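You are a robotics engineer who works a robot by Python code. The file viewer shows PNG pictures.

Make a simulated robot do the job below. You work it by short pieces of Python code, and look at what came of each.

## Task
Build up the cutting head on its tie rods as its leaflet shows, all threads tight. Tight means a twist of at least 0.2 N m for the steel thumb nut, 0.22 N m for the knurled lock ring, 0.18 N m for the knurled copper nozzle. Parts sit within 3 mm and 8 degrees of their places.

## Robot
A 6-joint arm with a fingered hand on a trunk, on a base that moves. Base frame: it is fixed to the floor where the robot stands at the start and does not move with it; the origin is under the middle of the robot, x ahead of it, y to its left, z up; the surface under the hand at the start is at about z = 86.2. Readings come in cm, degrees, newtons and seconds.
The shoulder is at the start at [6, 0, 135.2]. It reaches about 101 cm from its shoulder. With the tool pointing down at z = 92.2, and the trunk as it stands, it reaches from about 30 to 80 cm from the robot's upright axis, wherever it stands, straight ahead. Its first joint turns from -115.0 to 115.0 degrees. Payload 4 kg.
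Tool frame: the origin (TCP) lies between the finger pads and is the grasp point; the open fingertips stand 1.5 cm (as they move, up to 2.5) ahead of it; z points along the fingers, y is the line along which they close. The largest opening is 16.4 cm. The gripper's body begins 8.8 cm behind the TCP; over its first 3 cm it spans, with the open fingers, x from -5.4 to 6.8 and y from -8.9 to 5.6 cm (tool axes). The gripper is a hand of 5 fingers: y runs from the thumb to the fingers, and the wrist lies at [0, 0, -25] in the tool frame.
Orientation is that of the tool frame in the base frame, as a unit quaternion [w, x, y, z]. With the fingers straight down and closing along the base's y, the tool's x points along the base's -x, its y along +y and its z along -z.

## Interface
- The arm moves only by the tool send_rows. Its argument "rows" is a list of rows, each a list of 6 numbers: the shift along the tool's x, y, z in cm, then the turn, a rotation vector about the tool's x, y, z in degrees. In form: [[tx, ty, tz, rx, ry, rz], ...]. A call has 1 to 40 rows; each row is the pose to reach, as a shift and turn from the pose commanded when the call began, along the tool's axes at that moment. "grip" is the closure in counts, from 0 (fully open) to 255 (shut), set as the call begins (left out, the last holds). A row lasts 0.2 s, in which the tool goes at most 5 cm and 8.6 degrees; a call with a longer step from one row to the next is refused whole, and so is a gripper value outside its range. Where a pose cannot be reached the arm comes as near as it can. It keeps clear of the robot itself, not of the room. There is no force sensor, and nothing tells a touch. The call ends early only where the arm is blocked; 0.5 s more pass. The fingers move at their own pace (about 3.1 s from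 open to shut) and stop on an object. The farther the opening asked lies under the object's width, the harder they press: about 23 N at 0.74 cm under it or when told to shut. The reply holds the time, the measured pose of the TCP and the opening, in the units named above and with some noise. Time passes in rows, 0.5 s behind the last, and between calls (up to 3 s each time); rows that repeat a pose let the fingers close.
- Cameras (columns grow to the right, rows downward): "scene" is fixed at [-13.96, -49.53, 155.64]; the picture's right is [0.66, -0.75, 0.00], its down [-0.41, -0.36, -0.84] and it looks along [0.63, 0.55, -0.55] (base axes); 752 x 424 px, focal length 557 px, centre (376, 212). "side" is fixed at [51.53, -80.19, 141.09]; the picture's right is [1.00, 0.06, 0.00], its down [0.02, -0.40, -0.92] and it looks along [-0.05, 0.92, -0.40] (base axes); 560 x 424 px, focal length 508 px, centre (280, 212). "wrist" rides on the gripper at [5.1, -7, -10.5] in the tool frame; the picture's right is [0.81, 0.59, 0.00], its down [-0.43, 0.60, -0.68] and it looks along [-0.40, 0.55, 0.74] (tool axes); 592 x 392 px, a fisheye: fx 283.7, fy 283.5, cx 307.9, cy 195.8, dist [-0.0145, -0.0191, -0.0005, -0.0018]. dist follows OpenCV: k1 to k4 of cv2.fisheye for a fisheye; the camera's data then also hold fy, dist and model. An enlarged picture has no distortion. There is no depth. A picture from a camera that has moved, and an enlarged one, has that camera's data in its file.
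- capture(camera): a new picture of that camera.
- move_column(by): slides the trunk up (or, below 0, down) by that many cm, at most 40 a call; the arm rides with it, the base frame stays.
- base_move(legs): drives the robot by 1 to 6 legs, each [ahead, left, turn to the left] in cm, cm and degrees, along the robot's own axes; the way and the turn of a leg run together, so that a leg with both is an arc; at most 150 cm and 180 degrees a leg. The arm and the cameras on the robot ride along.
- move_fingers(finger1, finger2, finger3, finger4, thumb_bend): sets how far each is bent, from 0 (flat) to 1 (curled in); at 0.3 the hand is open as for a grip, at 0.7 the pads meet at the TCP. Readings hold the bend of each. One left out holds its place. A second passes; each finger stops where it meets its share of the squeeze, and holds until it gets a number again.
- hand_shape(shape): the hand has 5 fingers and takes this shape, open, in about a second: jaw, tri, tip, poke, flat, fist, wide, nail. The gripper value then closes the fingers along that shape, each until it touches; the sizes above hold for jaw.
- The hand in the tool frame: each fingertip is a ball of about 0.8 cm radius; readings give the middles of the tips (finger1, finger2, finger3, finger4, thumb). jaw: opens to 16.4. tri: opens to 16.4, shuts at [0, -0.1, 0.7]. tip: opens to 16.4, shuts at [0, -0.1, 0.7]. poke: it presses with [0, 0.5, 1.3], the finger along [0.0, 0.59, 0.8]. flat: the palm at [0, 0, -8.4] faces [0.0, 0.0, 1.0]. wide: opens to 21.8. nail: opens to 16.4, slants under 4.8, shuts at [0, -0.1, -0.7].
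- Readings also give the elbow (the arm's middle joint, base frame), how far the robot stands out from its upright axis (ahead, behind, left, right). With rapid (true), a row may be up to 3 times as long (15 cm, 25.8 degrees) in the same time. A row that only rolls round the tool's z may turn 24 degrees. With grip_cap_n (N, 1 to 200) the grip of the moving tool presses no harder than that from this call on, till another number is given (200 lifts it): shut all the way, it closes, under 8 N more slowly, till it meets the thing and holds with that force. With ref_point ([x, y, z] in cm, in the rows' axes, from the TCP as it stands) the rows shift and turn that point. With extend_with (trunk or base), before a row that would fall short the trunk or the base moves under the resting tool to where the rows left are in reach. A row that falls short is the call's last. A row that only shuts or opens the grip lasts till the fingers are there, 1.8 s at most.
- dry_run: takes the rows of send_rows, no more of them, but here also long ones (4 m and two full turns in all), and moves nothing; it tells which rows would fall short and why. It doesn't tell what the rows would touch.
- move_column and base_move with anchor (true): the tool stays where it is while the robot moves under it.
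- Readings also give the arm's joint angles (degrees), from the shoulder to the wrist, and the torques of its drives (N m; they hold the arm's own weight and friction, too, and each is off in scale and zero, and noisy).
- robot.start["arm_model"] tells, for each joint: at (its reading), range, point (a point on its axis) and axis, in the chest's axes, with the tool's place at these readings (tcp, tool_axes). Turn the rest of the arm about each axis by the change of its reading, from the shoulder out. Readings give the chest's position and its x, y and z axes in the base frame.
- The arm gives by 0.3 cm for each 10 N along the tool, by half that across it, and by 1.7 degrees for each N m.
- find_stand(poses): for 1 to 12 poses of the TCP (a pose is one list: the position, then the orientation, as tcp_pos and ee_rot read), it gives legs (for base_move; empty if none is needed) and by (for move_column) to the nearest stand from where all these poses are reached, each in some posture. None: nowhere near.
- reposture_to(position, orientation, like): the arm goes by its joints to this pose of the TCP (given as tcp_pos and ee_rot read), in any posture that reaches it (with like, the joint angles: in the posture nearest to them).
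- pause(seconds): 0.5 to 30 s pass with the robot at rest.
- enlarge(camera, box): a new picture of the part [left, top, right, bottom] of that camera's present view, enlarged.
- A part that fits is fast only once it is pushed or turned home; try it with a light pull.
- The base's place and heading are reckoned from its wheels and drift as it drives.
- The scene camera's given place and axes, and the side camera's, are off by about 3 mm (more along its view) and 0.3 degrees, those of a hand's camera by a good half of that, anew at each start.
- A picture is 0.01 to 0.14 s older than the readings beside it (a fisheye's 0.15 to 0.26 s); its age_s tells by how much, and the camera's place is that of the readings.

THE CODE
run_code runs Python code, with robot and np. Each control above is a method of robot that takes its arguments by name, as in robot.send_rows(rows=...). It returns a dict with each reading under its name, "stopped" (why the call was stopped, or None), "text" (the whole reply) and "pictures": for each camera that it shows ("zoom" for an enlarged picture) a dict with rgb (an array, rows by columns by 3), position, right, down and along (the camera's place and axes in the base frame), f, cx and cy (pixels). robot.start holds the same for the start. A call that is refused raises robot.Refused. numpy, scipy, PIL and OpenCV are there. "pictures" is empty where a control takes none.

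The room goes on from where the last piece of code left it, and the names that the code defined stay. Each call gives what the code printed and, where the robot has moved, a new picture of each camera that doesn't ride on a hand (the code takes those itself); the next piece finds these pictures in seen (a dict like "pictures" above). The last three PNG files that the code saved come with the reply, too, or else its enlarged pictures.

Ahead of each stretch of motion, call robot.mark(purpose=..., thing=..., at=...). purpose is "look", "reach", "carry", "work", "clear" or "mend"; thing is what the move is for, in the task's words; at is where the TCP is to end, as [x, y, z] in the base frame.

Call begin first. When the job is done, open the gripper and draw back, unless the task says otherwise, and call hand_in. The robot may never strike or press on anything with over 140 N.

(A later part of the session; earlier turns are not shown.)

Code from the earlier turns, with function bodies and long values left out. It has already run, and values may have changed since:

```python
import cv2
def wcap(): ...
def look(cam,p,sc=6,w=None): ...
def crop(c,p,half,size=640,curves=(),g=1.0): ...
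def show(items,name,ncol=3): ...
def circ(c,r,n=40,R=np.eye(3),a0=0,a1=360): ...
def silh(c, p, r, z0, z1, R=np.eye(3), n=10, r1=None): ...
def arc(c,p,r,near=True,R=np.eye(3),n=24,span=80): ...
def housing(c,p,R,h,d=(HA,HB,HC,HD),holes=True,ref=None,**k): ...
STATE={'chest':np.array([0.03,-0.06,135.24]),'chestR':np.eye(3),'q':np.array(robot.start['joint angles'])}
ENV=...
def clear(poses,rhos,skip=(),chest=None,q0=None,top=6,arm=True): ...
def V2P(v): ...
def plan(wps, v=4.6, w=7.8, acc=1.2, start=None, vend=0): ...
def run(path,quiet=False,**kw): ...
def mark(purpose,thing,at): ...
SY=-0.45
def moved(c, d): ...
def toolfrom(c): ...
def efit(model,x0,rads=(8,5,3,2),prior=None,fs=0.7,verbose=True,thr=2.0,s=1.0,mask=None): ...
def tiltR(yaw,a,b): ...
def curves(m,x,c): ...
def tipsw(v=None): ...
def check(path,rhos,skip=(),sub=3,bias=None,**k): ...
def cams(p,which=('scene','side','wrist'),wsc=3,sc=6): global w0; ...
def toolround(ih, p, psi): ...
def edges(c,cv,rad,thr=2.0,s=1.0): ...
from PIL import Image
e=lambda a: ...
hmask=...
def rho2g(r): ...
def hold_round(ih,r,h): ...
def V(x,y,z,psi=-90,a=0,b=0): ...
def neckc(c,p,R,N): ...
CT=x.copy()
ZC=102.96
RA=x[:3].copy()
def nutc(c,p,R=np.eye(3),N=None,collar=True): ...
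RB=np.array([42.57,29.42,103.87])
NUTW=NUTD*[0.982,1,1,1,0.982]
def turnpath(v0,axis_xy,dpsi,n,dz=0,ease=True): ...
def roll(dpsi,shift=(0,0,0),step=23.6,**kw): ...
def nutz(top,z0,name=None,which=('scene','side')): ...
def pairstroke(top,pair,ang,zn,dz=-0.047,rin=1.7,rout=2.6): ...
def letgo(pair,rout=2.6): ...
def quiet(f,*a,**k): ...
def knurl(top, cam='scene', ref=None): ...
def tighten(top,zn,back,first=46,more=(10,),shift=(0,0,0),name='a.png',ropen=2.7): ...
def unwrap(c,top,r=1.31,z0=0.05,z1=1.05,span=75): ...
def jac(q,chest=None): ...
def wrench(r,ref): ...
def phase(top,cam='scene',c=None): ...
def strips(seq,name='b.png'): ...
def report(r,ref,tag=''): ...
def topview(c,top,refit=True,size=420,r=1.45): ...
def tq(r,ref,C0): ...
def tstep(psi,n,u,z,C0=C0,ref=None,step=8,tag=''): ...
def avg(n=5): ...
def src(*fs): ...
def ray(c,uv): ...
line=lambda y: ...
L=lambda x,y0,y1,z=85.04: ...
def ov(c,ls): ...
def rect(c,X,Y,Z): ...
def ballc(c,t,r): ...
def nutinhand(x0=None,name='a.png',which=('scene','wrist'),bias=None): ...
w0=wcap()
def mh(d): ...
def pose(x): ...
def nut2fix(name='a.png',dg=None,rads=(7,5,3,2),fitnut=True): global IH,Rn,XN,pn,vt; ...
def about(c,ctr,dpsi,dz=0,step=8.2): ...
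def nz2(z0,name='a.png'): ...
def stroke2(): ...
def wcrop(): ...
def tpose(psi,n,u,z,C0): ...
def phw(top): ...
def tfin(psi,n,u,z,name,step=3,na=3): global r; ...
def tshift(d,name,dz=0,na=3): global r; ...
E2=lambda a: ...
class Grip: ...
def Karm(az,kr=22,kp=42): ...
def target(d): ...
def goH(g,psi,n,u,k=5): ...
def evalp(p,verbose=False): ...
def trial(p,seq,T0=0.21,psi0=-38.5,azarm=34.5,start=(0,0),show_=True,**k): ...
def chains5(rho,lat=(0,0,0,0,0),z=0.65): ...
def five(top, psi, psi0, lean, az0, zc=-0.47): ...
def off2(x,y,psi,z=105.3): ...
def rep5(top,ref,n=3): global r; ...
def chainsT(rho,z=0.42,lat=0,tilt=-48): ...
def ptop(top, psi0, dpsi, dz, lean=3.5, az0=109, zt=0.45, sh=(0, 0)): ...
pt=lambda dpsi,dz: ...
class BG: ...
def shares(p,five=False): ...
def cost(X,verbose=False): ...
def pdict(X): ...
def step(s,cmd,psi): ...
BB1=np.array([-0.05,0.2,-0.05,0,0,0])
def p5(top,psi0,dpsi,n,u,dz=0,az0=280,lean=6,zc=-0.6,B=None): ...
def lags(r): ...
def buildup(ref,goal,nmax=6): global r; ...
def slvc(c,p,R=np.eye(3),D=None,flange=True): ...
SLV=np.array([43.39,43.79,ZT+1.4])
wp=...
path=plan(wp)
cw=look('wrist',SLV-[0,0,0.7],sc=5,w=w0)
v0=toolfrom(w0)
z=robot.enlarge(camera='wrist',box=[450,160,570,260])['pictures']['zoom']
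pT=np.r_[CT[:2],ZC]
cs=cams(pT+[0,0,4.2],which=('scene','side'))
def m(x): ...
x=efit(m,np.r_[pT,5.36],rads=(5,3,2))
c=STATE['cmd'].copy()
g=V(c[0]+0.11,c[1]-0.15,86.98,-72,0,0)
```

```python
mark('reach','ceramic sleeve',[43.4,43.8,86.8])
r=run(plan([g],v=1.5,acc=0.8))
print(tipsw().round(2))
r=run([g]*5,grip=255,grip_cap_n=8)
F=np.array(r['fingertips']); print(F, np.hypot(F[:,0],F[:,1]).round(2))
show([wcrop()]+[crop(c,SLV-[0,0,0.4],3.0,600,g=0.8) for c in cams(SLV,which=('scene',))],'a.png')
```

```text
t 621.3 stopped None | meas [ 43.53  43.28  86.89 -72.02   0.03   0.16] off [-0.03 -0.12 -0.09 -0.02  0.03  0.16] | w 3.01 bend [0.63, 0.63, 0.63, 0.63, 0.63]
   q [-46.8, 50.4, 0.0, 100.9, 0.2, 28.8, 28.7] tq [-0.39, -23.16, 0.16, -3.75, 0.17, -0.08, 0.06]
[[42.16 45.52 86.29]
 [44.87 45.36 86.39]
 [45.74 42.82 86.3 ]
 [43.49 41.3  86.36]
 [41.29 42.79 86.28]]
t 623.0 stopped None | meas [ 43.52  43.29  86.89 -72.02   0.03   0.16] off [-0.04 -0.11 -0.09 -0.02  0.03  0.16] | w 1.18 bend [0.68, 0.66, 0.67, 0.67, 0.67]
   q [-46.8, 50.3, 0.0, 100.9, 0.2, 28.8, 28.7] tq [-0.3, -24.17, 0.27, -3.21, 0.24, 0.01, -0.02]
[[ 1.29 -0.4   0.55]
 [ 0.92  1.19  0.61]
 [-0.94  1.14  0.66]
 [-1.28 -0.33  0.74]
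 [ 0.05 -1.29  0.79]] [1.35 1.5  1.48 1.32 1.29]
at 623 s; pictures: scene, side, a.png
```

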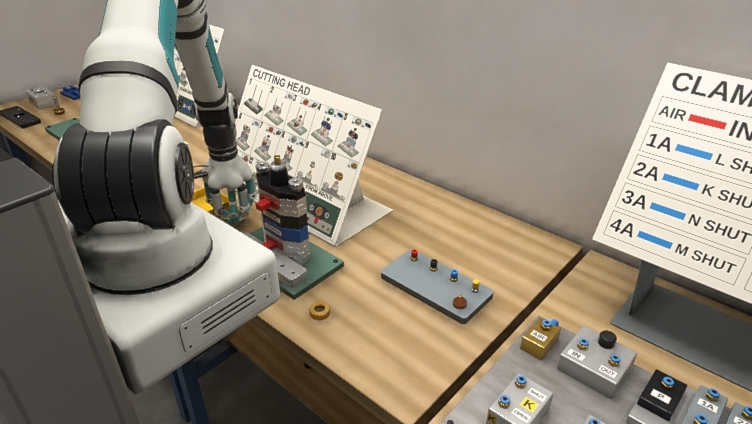

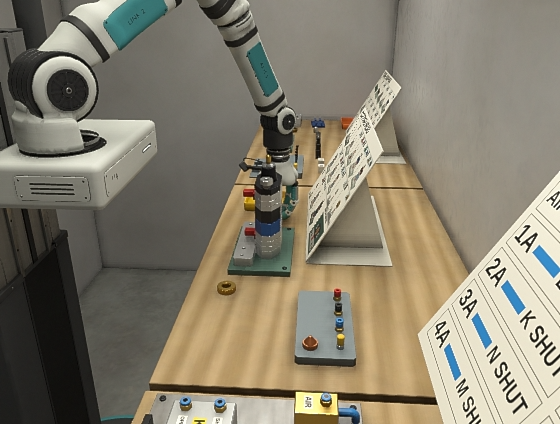

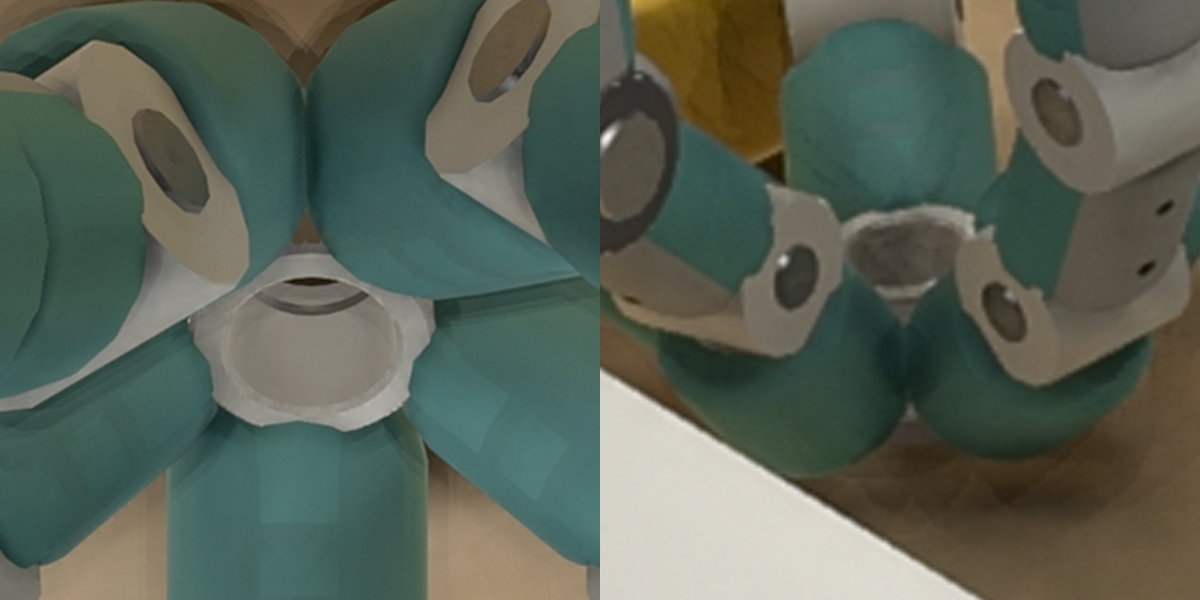

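```python
ENV.pop('sleeve',None)
IH=(np.array([0,0.1,0.42]),np.diag([1,-1,-1.])); hold_round(IH,1.22,1.4)
TT=np.array([42.585,24.62,ZC+5.42])
hv=toolround(IH,TT+[0,0,1.4+0.55],-72)-BB1; print(hv)
c=STATE['cmd'].copy()
path=plan([(c+[0,0,5,0,0,0],2,2.0),(V(42.9,41,113.5,-72),7),(hv+[0,0,2.8,0,0,0],2.2),(hv,0,1.2)])
check(path,chains5(1.4),top=6)
```

```text
[ 42.54  24.39 110.8  -72.     0.    -0.  ]
 rows 14 | every row is in reach
 clear: [(0.07, 'table', 'held', 0), (0.55, 'neck', 'held', 42), (1.02, 'tray', 'f1', 0), (4.19, 'leaflet', 'f3', 0), (4.23, 'plate', 'f4', 0), (4.51, 'prop', 'f3', 0)]
 q end [-29.   6.   0. 127.   0.  46.  11.] min [-47.   5.   0. 101.   0.  29.  11.] max [-29.  51.   0. 127.   0.  53.  29.] ik err 0.00
at 623 s; pictures: scene, side
```

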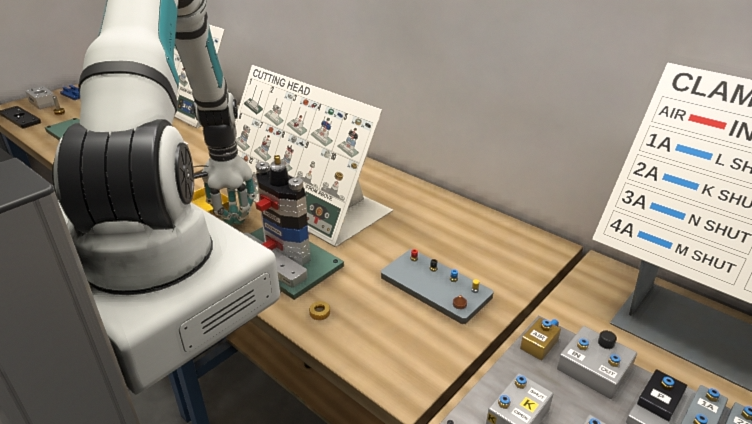

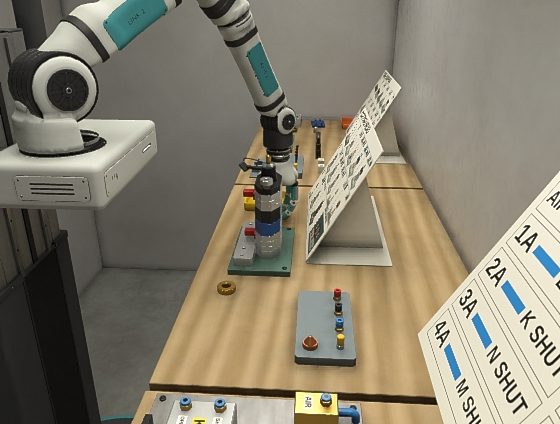

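```python
hv=toolround(IH,TT+[0,0,1.4+0.55],-88)-BB1
path=plan([(c+[0,0,5,0,0,0],2,2.0),(V(42.9,41,113.5,-80),7),(hv+[0,0,2.8,0,0,0],2.2),(hv,0,1.2)])
mark('carry','ceramic sleeve',[42.6,24.6,108.6])
r=run(path)
F=np.array(r['fingertips']); print(F)
cs=cams(TT+[0,0,1],which=('scene','side'))
show([crop(c,TT+[0,0,0.8],2.6,640,g=0.8) for c in cs]+[(cv2.resize(wcrop()[0],(640,640)),None)],'a.png')
```

```text
t 626.2 stopped None | meas [ 42.59  24.45 110.9  -87.73  -0.16   0.  ] off [ 0.05  0.03  0.1   0.27 -0.16  0.  ] | w 1.19 bend [0.67, 0.67, 0.67, 0.67, 0.67]
   q [-29.1, 6.3, 0.0, 126.9, -0.1, 46.7, 27.0] tq [-0.59, -12.72, -0.13, -4.91, 0.12, 0.01, 0.01]
[[ 1.29 -0.41  0.64]
 [ 0.92  1.35  0.63]
 [-0.94  1.14  0.66]
 [-1.28 -0.33  0.74]
 [ 0.05 -1.29  0.79]]
at 626 s; pictures: scene, side, a.png
```

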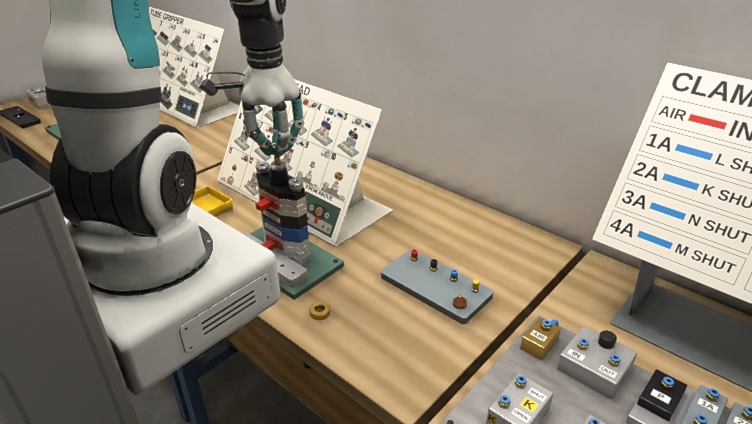

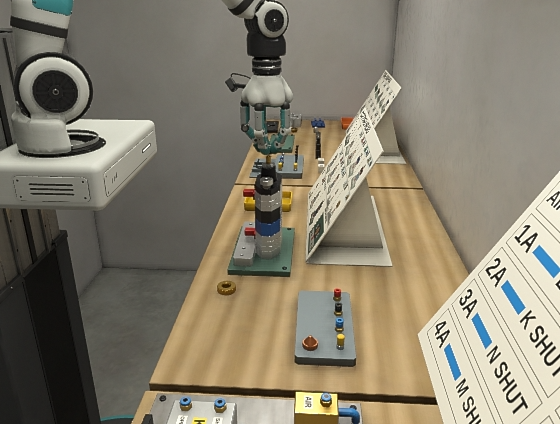

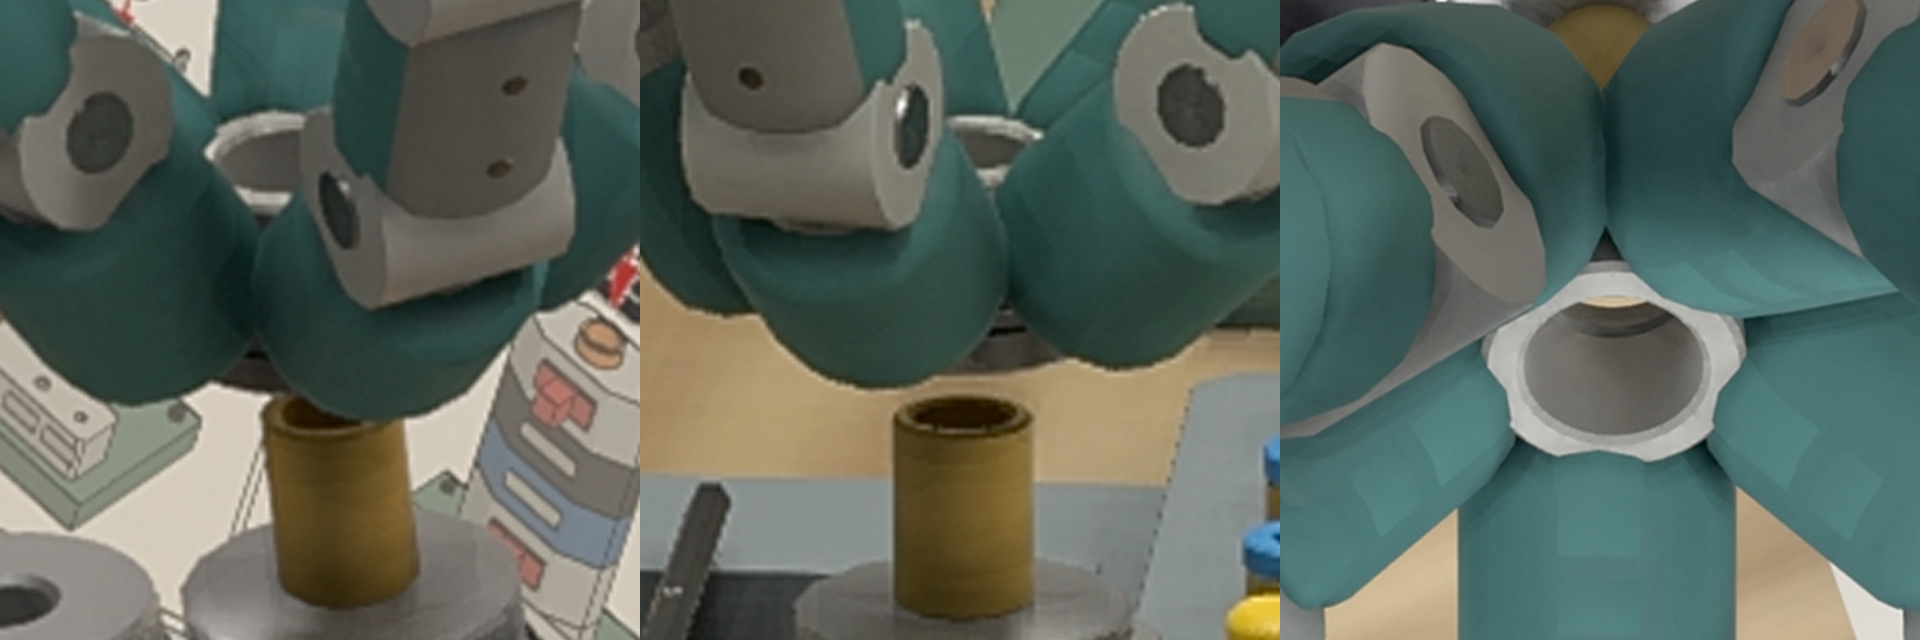

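```python
top1=np.r_[RA[:2],104.90]; top2=np.r_[RB[:2],104.90]
def handfix(name='b.png',extra=None,k=1.05,dprior=0.3):
    w=wcap(); v0=toolfrom(w); cC=look('wrist',np.array([41.5,24.6,104.]),sc=2.2,w=w); cK=look('wrist',pT+[0,0,3.6],sc=4.5,w=w)
    def mh(d):
        a=moved(cC,np.r_[d,0,0,0]); b=moved(cK,np.r_[d,0,0,0])
        return [(a,cv) for cv in housing(a,pT,tiltR(SY,0,0),1.3,holes=False)+nutc(a,top1,N=NUTW,collar=False)+nutc(a,top2,N=NUTW,collar=False)]+[(b,cv) for cv in (extra(b) if extra else [])]
    d0=STATE['meas'][:3]+[-0.08,0.24,-0.05]-v0[:3]
    d=efit(mh,d0,rads=(10,6,4,2),mask=hmask(v0+np.r_[d0,0,0,0],k),prior=lambda d:(d-d0)/dprior); vt=v0+np.r_[d,0,0,0]; print('true',vt,'true-meas',vt[:3]-STATE['meas'][:3],'true-cmd',vt[:3]-STATE['cmd'][:3])
    if name: show([crop(moved(cC,np.r_[d,0,0,0]),np.array([41.5,24.6,104.]),7,800,curves=curves(mh,d,cC),g=0.6),crop(moved(cK,np.r_[d,0,0,0]),pT+[0,0,3.6],2.5,800,curves=curves(mh,d,cK),g=0.6)],name)
    return w,v0,d,vt
w,v0,d,vt=handfix(extra=lambda c:[arc(c,pT+[0,0,3.84],0.56,True,span=70),arc(c,pT+[0,0,3.84],1.39,True,span=60)])
```

```text
fit: n 189 of 374 med 0.46 in1px 0.76
true [ 42.44  24.65 111.01 -87.78  -0.11  -0.11] true-meas [-0.15  0.2   0.11] true-cmd [-0.09  0.24  0.21]
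at 626 s; pictures: b.png
```

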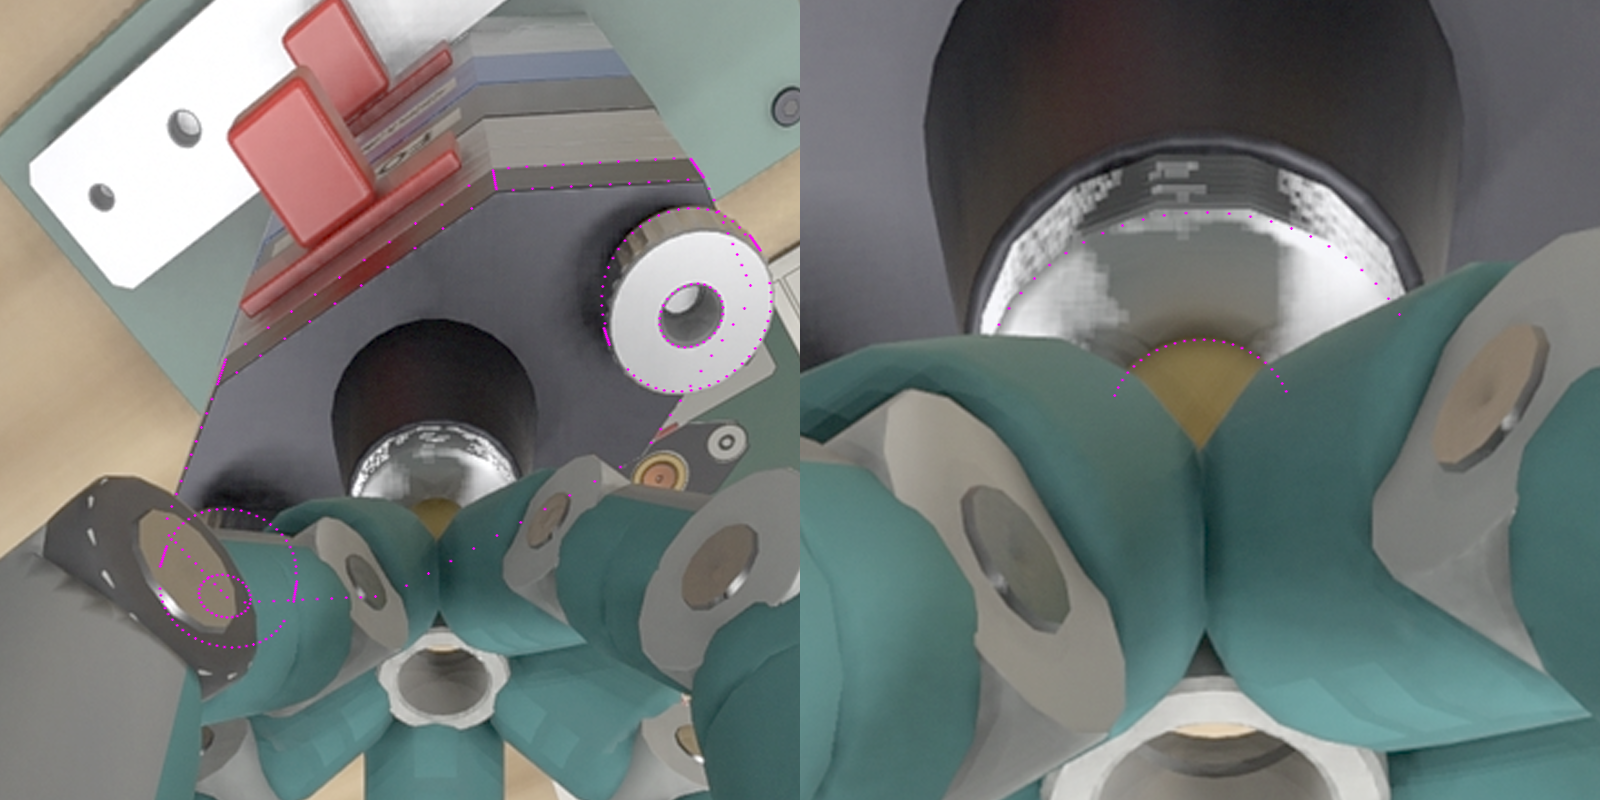

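```python
p0,R=V2P(vt)
cN=moved(look('wrist',V2P(v0)[0]+R@[0,0,0.5],sc=6,w=w),np.r_[d,0,0,0]); cs=cams(TT+[0,0,1.2],which=('scene','side'))
def m(x):
    p=x[:3]; out=[(cN,circ(p,x[3],40)),(cN,arc(cN,p,0.91,True,span=12,n=6))]
    out+=[(cs[0],circ(p,0.89,8,a0=60,a1=120)),(cs[0],circ(p,x[3],8,a0=70,a1=130)),(cs[0],circ(p-[0,0,1.4],1.21,6,a0=200,a1=218)),(cs[1],circ(p,0.89,8,a0=55,a1=95)),(cs[1],circ(p-[0,0,1.4],1.21,8,a0=275,a1=312))]
    return out
x0=np.r_[p0+R@[0,0.1,0.42],0.66]
x=efit(m,x0,rads=(14,8,4,2)); print(x.round(3),'in hand',(R.T@(x[:3]-p0)).round(2),'foot - tube top',(x[:3]-[0,0,1.4]-TT).round(3))
show([crop(c,x[:3]-[0,0,0.7],1.8,640,g=0.7,curves=curves(m,x,c)+[circ(TT,0.55,20)]) for c in cs]+[crop(cN,x[:3],1.4,640,g=0.8,curves=curves(m,x,cN))],'a.png')
```

```text
fit: n 68 of 84 med 0.31 in1px 0.87
[ 42.7   24.59 110.52   0.62] in hand [-0.07  0.26  0.49] foot - tube top [ 0.12 -0.03  0.74]
at 626 s; pictures: a.png
```

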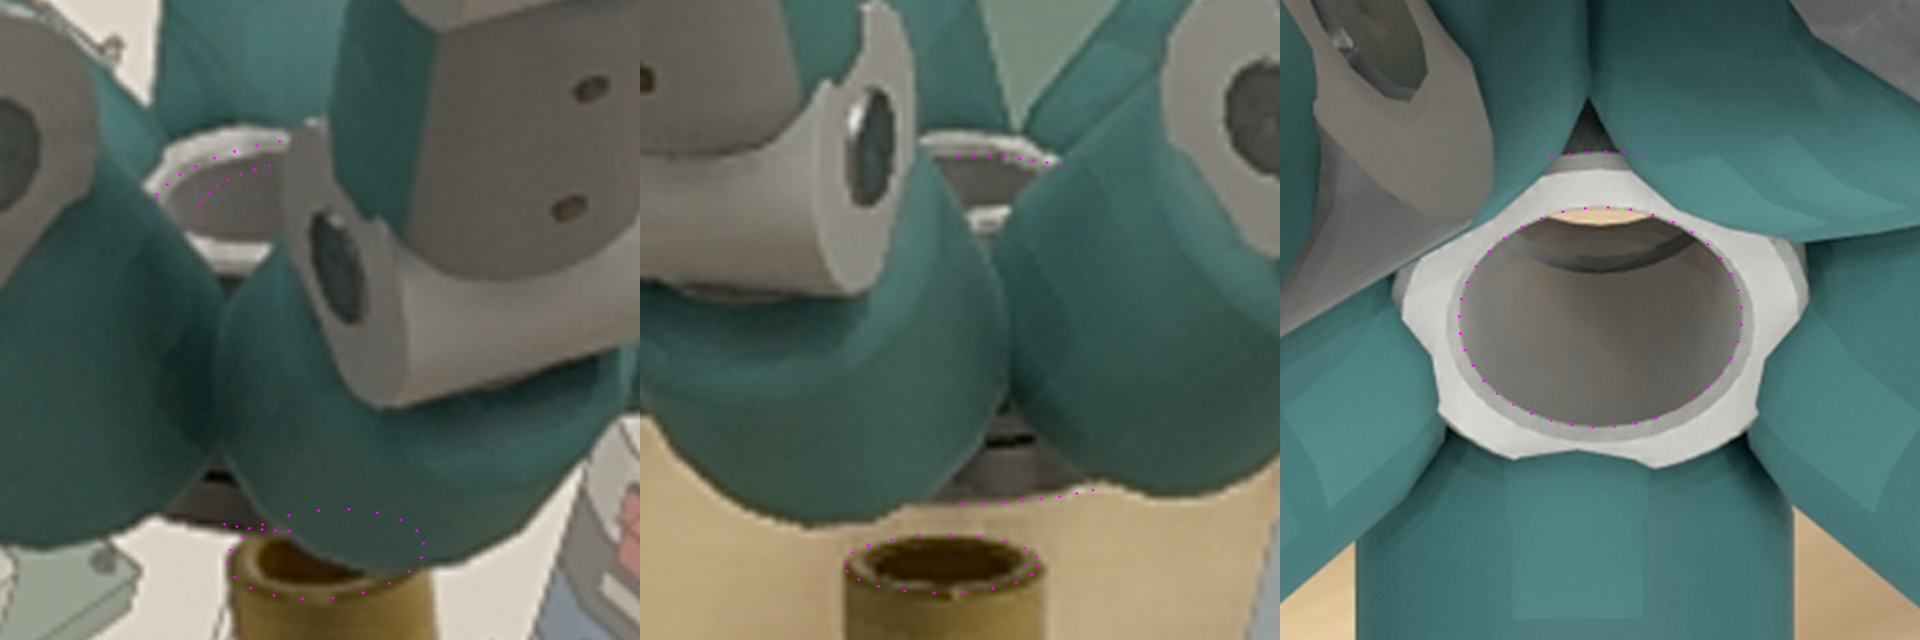

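```python
def m(x):
    p=x[:3]; H=x[4]; rb=x[5]; out=[(cN,circ(p-[0,0,0.05],x[3],30,a0=240,a1=410)),(cN,arc(cN,p,rb-0.05,True,span=12,n=6))]
    out+=[(cs[0],circ(p,rb-0.04,8,a0=60,a1=120)),(cs[0],circ(p-[0,0,0.03],x[3]+0.02,8,a0=70,a1=150)),(cs[0],circ(p,x[3]+0.04,5,a0=180,a1=210)),(cs[0],circ(p-[0,0,H],1.21,6,a0=195,a1=212)),(cs[1],circ(p,rb-0.04,8,a0=60,a1=95)),(cs[1],circ(p-[0,0,0.03],x[3]+0.02,8,a0=40,a1=95)),(cs[1],circ(p-[0,0,H],1.21,8,a0=278,a1=312))]
    return out
x=efit(m,[42.63,24.64,110.65,0.62,1.5,0.9],rads=(3,2,2),prior=lambda x:[(x[5]-0.9)/0.02]); print(x.round(3),'in hand',(R.T@(x[:3]-p0)).round(2),'foot - tube top',(x[:3]-[0,0,x[4]]-TT).round(3))
show([crop(c,x[:3]-[0,0,0.7],1.8,640,g=0.7,curves=curves(m,x,c)+[circ(TT,0.55,20)]) for c in cs]+[crop(cN,x[:3],1.4,640,g=0.8,curves=curves(m,x,cN)+[circ(x[:3]-[0,0,1.2],0.62,30)])],'a.png')
```

```text
fit: n 67 of 87 med 0.25 in1px 0.93
[ 42.65  24.62 110.64   0.62   1.53   0.9 ] in hand [-0.04  0.21  0.38] foot - tube top [ 0.07 -0.    0.72]
at 626 s; pictures: a.png
```

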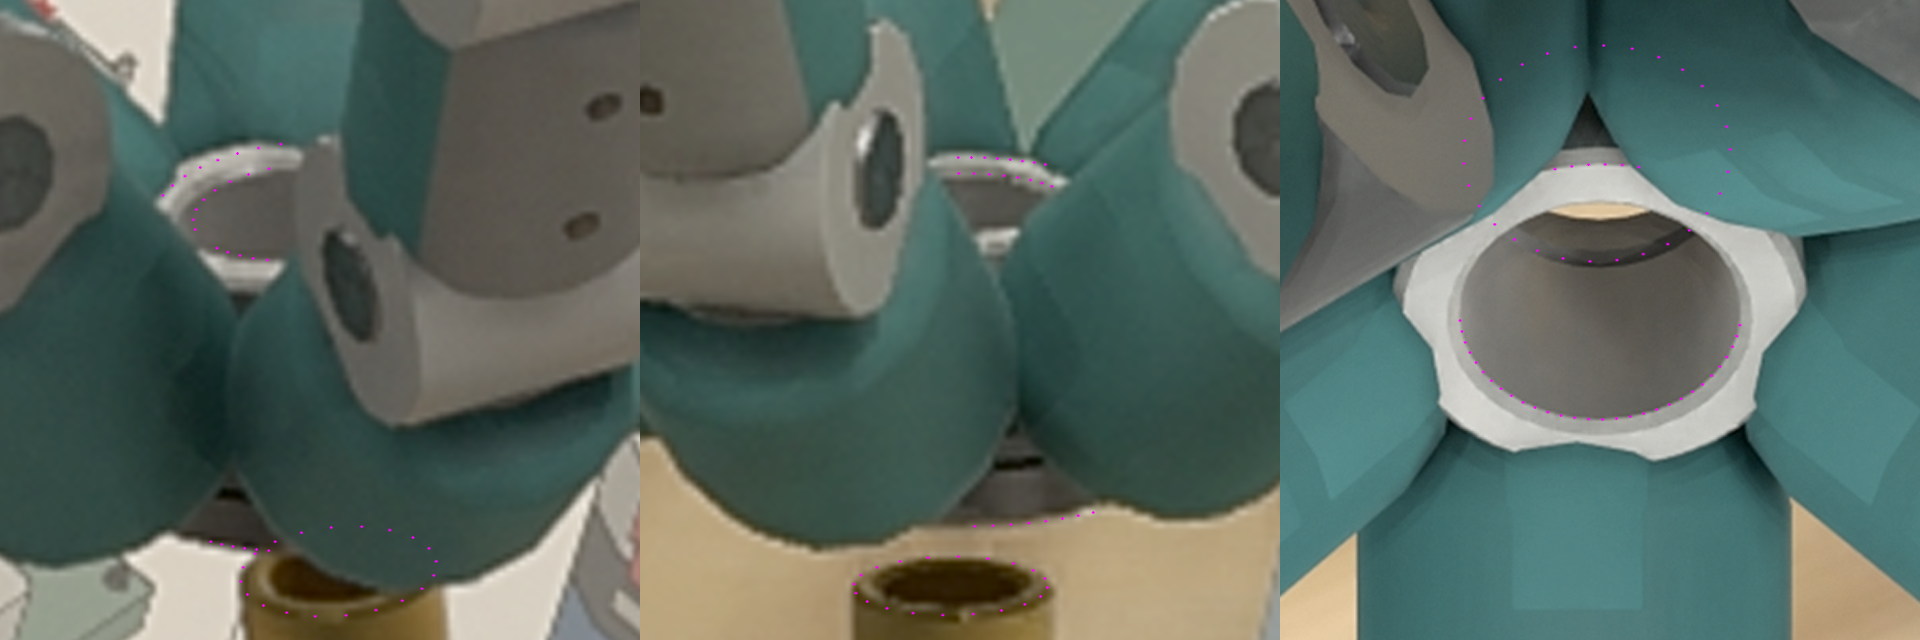

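```python
ref=list(STATE['r']['joint torques']); c=STATE['cmd'].copy()
r=run(plan([(c+[-0.08,0,-0.5,0,0,0],0.2,0.4),(c+[-0.08,0,-1.15,0,0,0],0,0.25)],acc=0.5)); report(r,ref)
cs=cams(TT+[0,0,0.3],which=('scene','side'))
pp=x[:3]+[-0.07,0,-1.15]
show([crop(c,TT+[0,0,0.0],2.2,640,g=0.7,curves=[circ(pp,0.88,30),arc(c,pp-[0,0,1.53],1.21)]) for c in cs]+[(cv2.resize(wcrop()[0],(640,640)),None)],'a.png')
```

```text
t 627.1 stopped None | meas [ 42.4   24.49 110.04 -87.89  -0.09  -0.24] off [-0.06  0.07  0.39  0.11 -0.09 -0.24] | w 1.23 bend [0.67, 0.67, 0.67, 0.67, 0.67]
   q [-29.3, 7.0, 0.0, 127.4, -0.3, 45.3, 27.3] tq [-1.27, -8.25, 0.41, -2.56, 0.47, 0.0, -0.01]
 627.1 None psi -88 tq7 -0.01 Mz 0.02 F u 1.9 n -0.3 up -9.0 off [-0.06  0.07  0.39] 
     rho [1.35 1.51 1.52 1.31 1.29] z [0.64 0.58 0.63 0.62 0.79] lag [-0.  0. -2. -1. -2.]
at 627 s; pictures: scene, side, a.png
```

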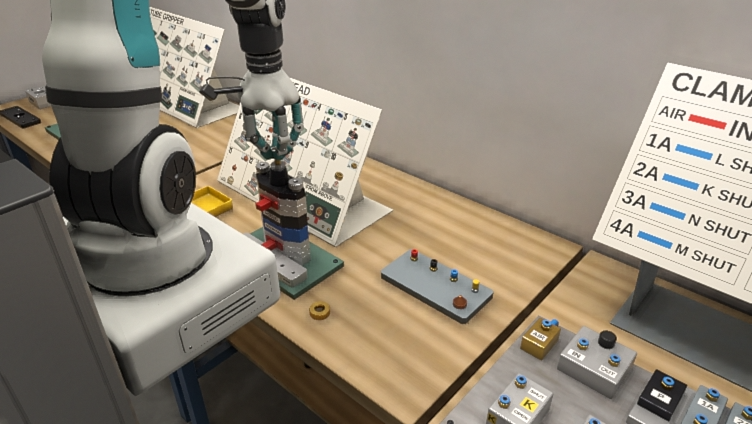

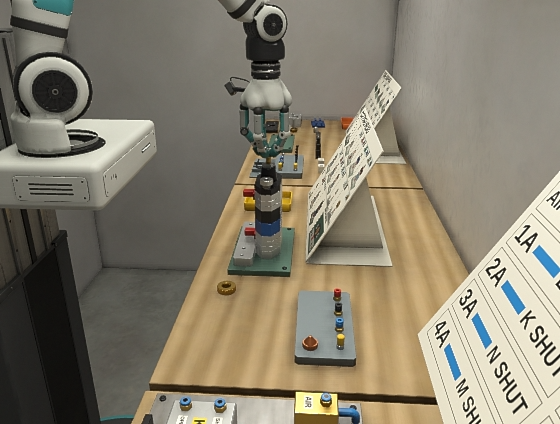

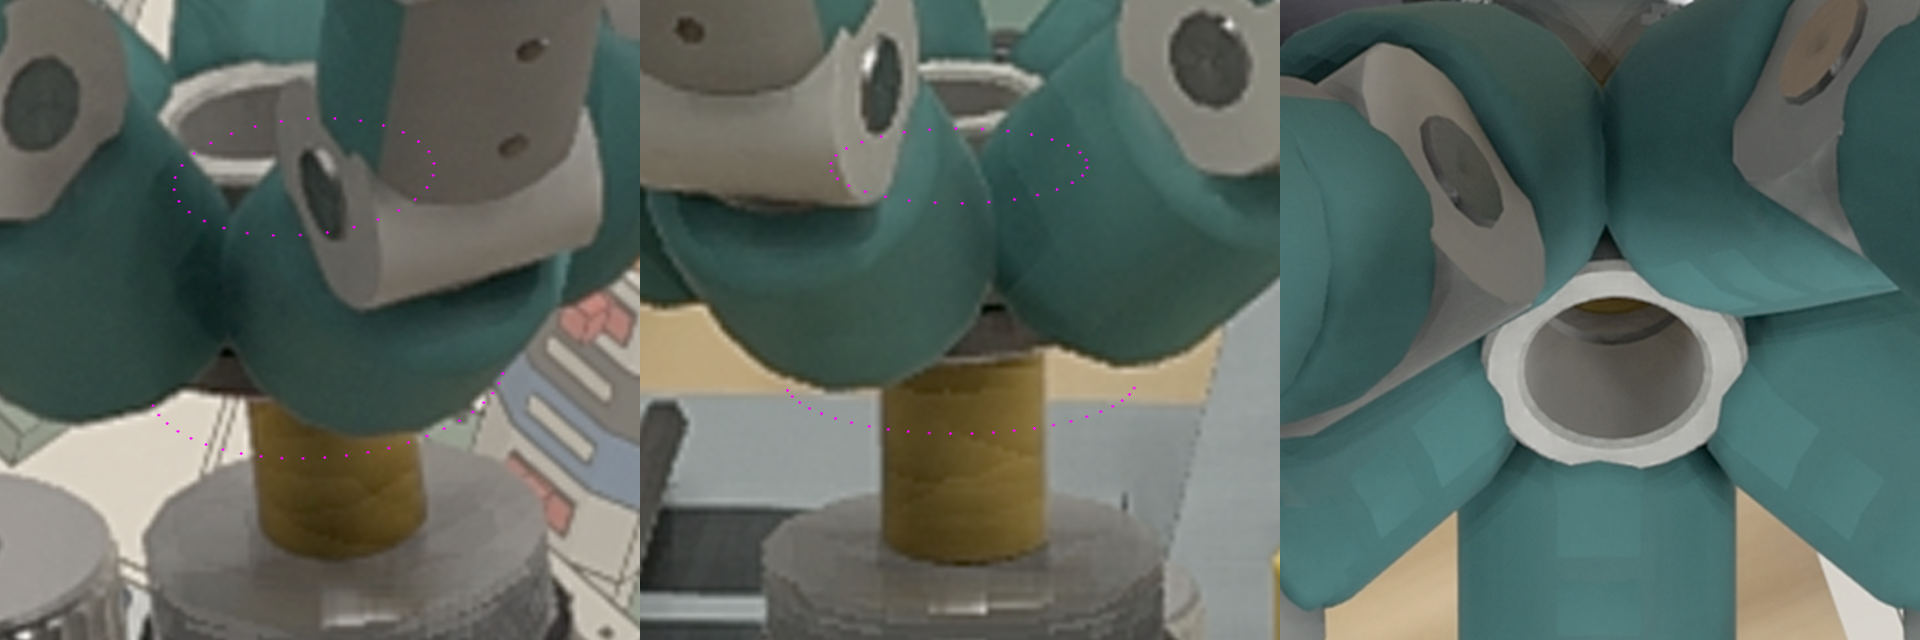

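```python
def slvfix(x0,name='a.png'):
    global cN,cs,x,vt
    w,v0,d,vt=handfix(name=None,extra=lambda c:[arc(c,pT+[0,0,3.84],1.39,True,span=30)])
    p0,R=V2P(vt)
    cN=moved(look('wrist',V2P(v0)[0]+R@[0,0,0.5],sc=6,w=w),np.r_[d,0,0,0]); cs=cams(x0[:3]-[0,0,1],which=('scene','side'))
    x=efit(m,x0,rads=(6,3,2,2),prior=lambda x:[(x[5]-0.9)/0.01,(x[4]-1.53)/0.02,(x[3]-0.62)/0.01]); print(x.round(3),'in hand',(R.T@(x[:3]-p0)).round(2),'foot - tube top',(x[:3]-[0,0,x[4]]-TT).round(3))
    show([crop(c,x[:3]-[0,0,1.0],1.8,640,g=0.7,curves=curves(m,x,c)+[circ(TT,0.55,20)]+silh(c,TT,0.56,-1.5,0)) for c in cs]+[crop(cN,x[:3],1.4,640,g=0.8,curves=curves(m,x,cN)+[circ(x[:3]-[0,0,1.2],0.62,30)])],name)
slvfix(np.r_[42.5,24.66,109.92,0.62,1.53,0.9])
```

```text
fit: n 176 of 350 med 0.55 in1px 0.75
true [ 42.31  24.69 110.12 -87.77  -0.04  -0.44] true-meas [-0.09  0.2   0.08] true-cmd [-0.14  0.27  0.47]
  fit: n 65 of 87 med 0.32 in1px 0.85
[ 42.47  24.69 109.95   0.64   1.53   0.9 ] in hand [0.   0.15 0.17] foot - tube top [-0.12  0.07  0.04]
at 627 s; pictures: a.png
```

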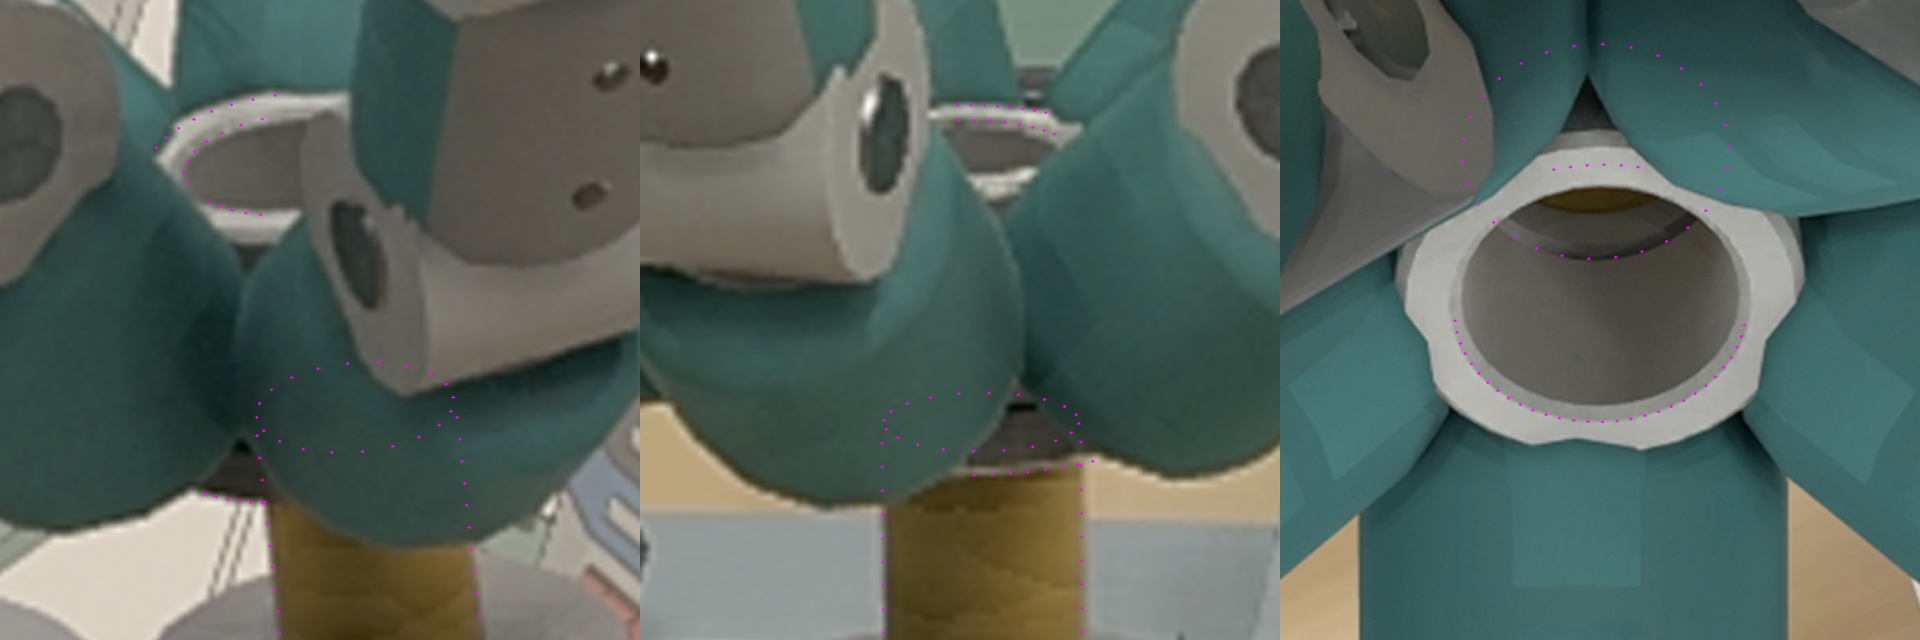

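```python
c=STATE['cmd'].copy()
r=run([c+[0.06,-0.04,0.2,0,0,0],c+[0.12,-0.09,0.2,0,0,0],c+[0.12,-0.09,0.0,0,0,0]]); report(r,ref)
slvfix(np.r_[42.58,24.62,STATE['meas'][2]-0.1,0.62,1.53,0.9])
```

```text
t 627.9 stopped None | meas [ 42.45  24.48 110.05 -87.89  -0.09  -0.24] off [-0.13  0.15  0.4   0.11 -0.09 -0.24] | w 1.23 bend [0.67, 0.67, 0.67, 0.67, 0.67]
   q [-29.1, 7.1, 0.0, 127.3, -0.2, 45.4, 27.1] tq [0.39, -9.49, -0.06, -2.33, 0.08, -0.01, 0.04]
 627.9 None psi -88 tq7 0.04 Mz -0.04 F u -0.9 n 0.6 up -8.2 off [-0.13  0.15  0.4 ] 
     rho [1.49 1.51 1.34 1.31 1.29] z [0.6  0.58 0.6  0.62 0.79] lag [ 2.  0. -1. -1. -2.]
  fit: n 174 of 350 med 0.46 in1px 0.76
true [ 42.39  24.68 110.04 -87.73  -0.08  -0.35] true-meas [-0.06  0.2  -0.01] true-cmd [-0.18  0.35  0.39]
  fit: n 37 of 87 med 0.50 in1px 0.73
[ 42.58  24.65 109.94   0.62   1.53   0.9 ] in hand [-0.03  0.18  0.1 ] foot - tube top [-0.01  0.03  0.03]
at 628 s; pictures: scene, side, a.png
```

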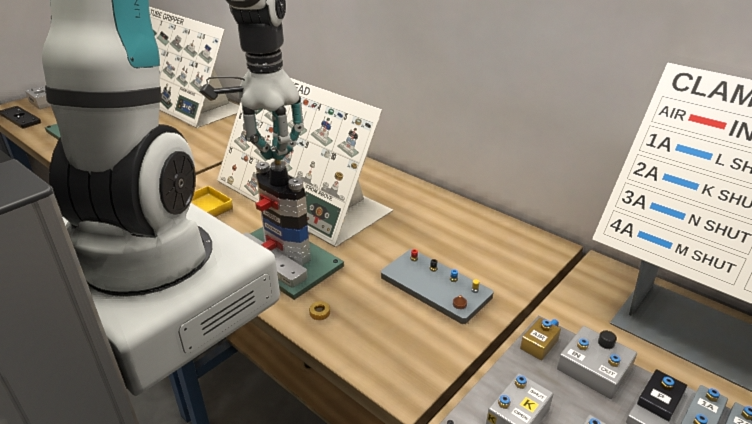

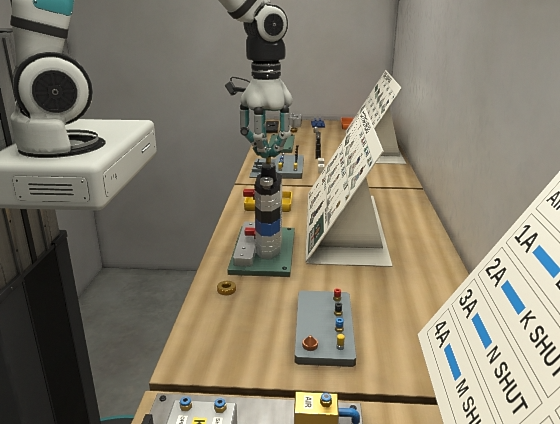

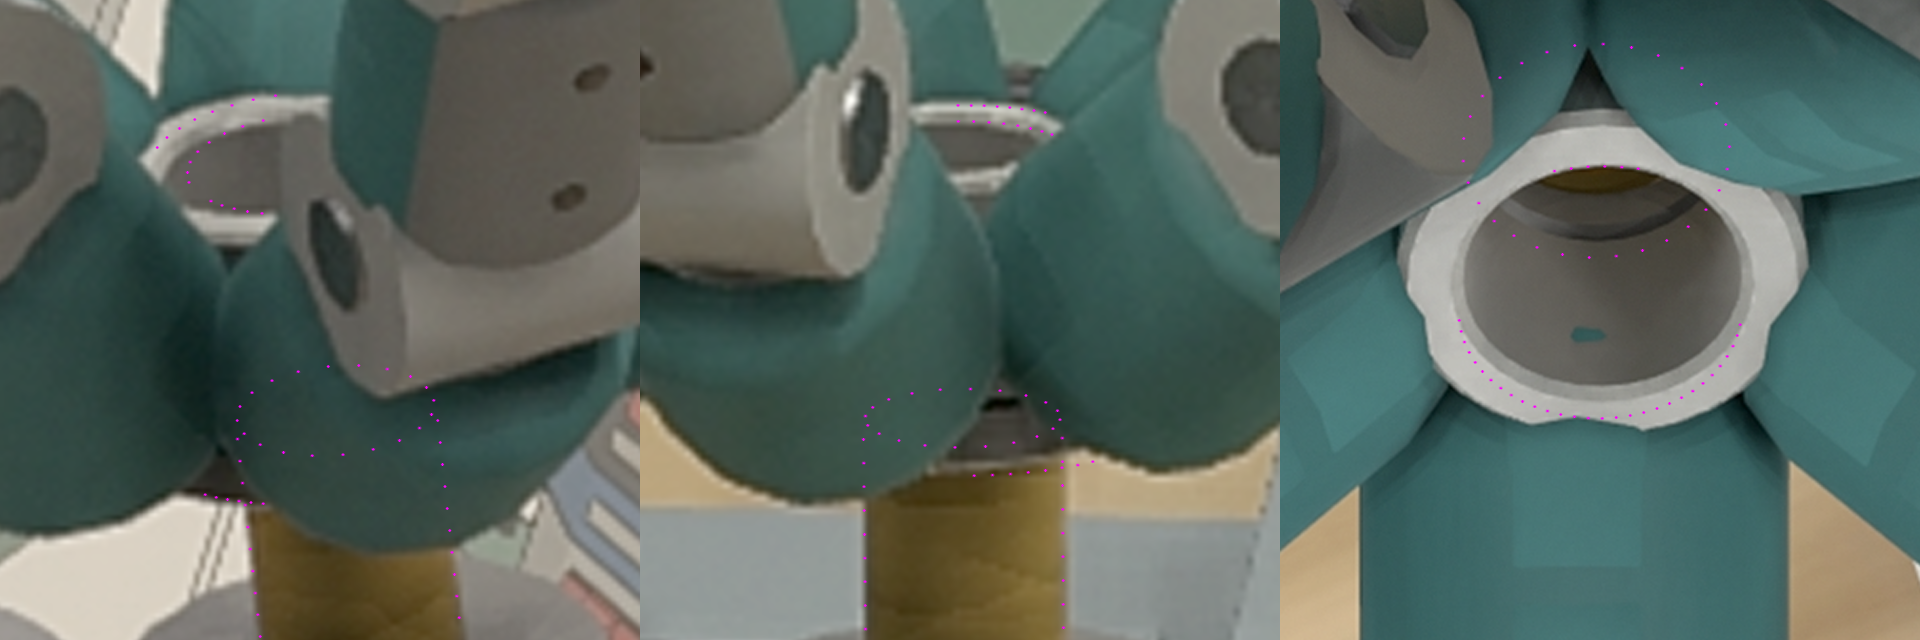

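```python
c=STATE['cmd'].copy()
r=run([c+[0,0.02,0.25,0,0,0],c+[0,0.04,0.5,0,0,0]]); report(r,ref)
def slvfix(x0=None,name='a.png',rads=(14,8,4,2,2)):
    global cN,cs,x,vt
    w,v0,d,vt=handfix(name=None,extra=lambda c:[arc(c,pT+[0,0,3.84],1.39,True,span=30)])
    p0,R=V2P(vt)
    if x0 is None: x0=np.r_[p0+R@[0,0.12,0.15],0.62,1.53,0.9]
    cN=moved(look('wrist',V2P(v0)[0]+R@[0,0,0.3],sc=6,w=w),np.r_[d,0,0,0]); cs=cams(x0[:3]-[0,0,1],which=('scene','side'))
    def mw(y): return [(cN,circ(np.r_[y,x0[2]-0.05],0.62,40))]
    best=None
    for o in (-0.1,0,0.1):
        y=efit(mw,x0[:2]+o*e(vt[3]+234)[:2],rads=(8,4,2),verbose=False); T=edges(cN,mw(y)[0][1],1.5,2.0,1.0); sc_=T[2].sum()
        print('   start',o,y.round(3),sc_)
        if best is None or sc_>best[0]: best=(sc_,y)
    x0=x0.copy(); x0[:2]=best[1]
    x=efit(m,x0,rads=(3,2,2),prior=lambda x:[(x[5]-0.9)/0.01,(x[4]-1.53)/0.02,(x[3]-0.62)/0.01]); print(x.round(3),'in hand',(R.T@(x[:3]-p0)).round(2),'foot - tube top',(x[:3]-[0,0,x[4]]-TT).round(3))
    show([crop(c,x[:3]-[0,0,1.0],1.8,640,g=0.7,curves=curves(m,x,c)+[circ(TT,0.55,20)]+silh(c,TT,0.56,-1.5,0)) for c in cs]+[crop(cN,x[:3],1.4,640,g=0.8,curves=curves(m,x,cN)+[circ(x[:3]-[0,0,1.2],0.62,30)])],name)
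slvfix()
```

```text
t 628.5 stopped None | meas [ 42.6   24.5  110.24 -87.73  -0.24  -0.08] off [ 0.02  0.13  0.09  0.27 -0.24 -0.08] | w 1.23 bend [0.67, 0.67, 0.67, 0.67, 0.67]
   q [-29.1, 7.0, 0.0, 127.3, -0.2, 45.7, 27.1] tq [0.55, -13.41, 0.34, -4.9, 0.12, -0.01, -0.07]
 628.5 None psi -88 tq7 -0.07 Mz 0.06 F u -0.9 n 0.3 up 0.6 off [0.02 0.13 0.09] 
     rho [1.49 1.51 1.48 1.42 1.29] z [0.6  0.58 0.58 0.57 0.79] lag [ 2.  0. -2. -3. -2.]
  fit: n 184 of 350 med 0.47 in1px 0.77
true [ 42.42  24.68 110.05 -87.7   -0.21  -0.15] true-meas [-0.18  0.18 -0.19] true-cmd [-0.16  0.31 -0.1 ]
   start -0.1 [42.55 24.69] 19
   start 0 [42.52 24.68] 19
   start 0.1 [42.46 24.74] 33
  fit: n 68 of 87 med 0.27 in1px 0.90
[ 42.45  24.76 109.94   0.61   1.51   0.92] in hand [0.09 0.03 0.11] foot - tube top [-0.14  0.14  0.04]
at 629 s; pictures: scene, side, a.png
```

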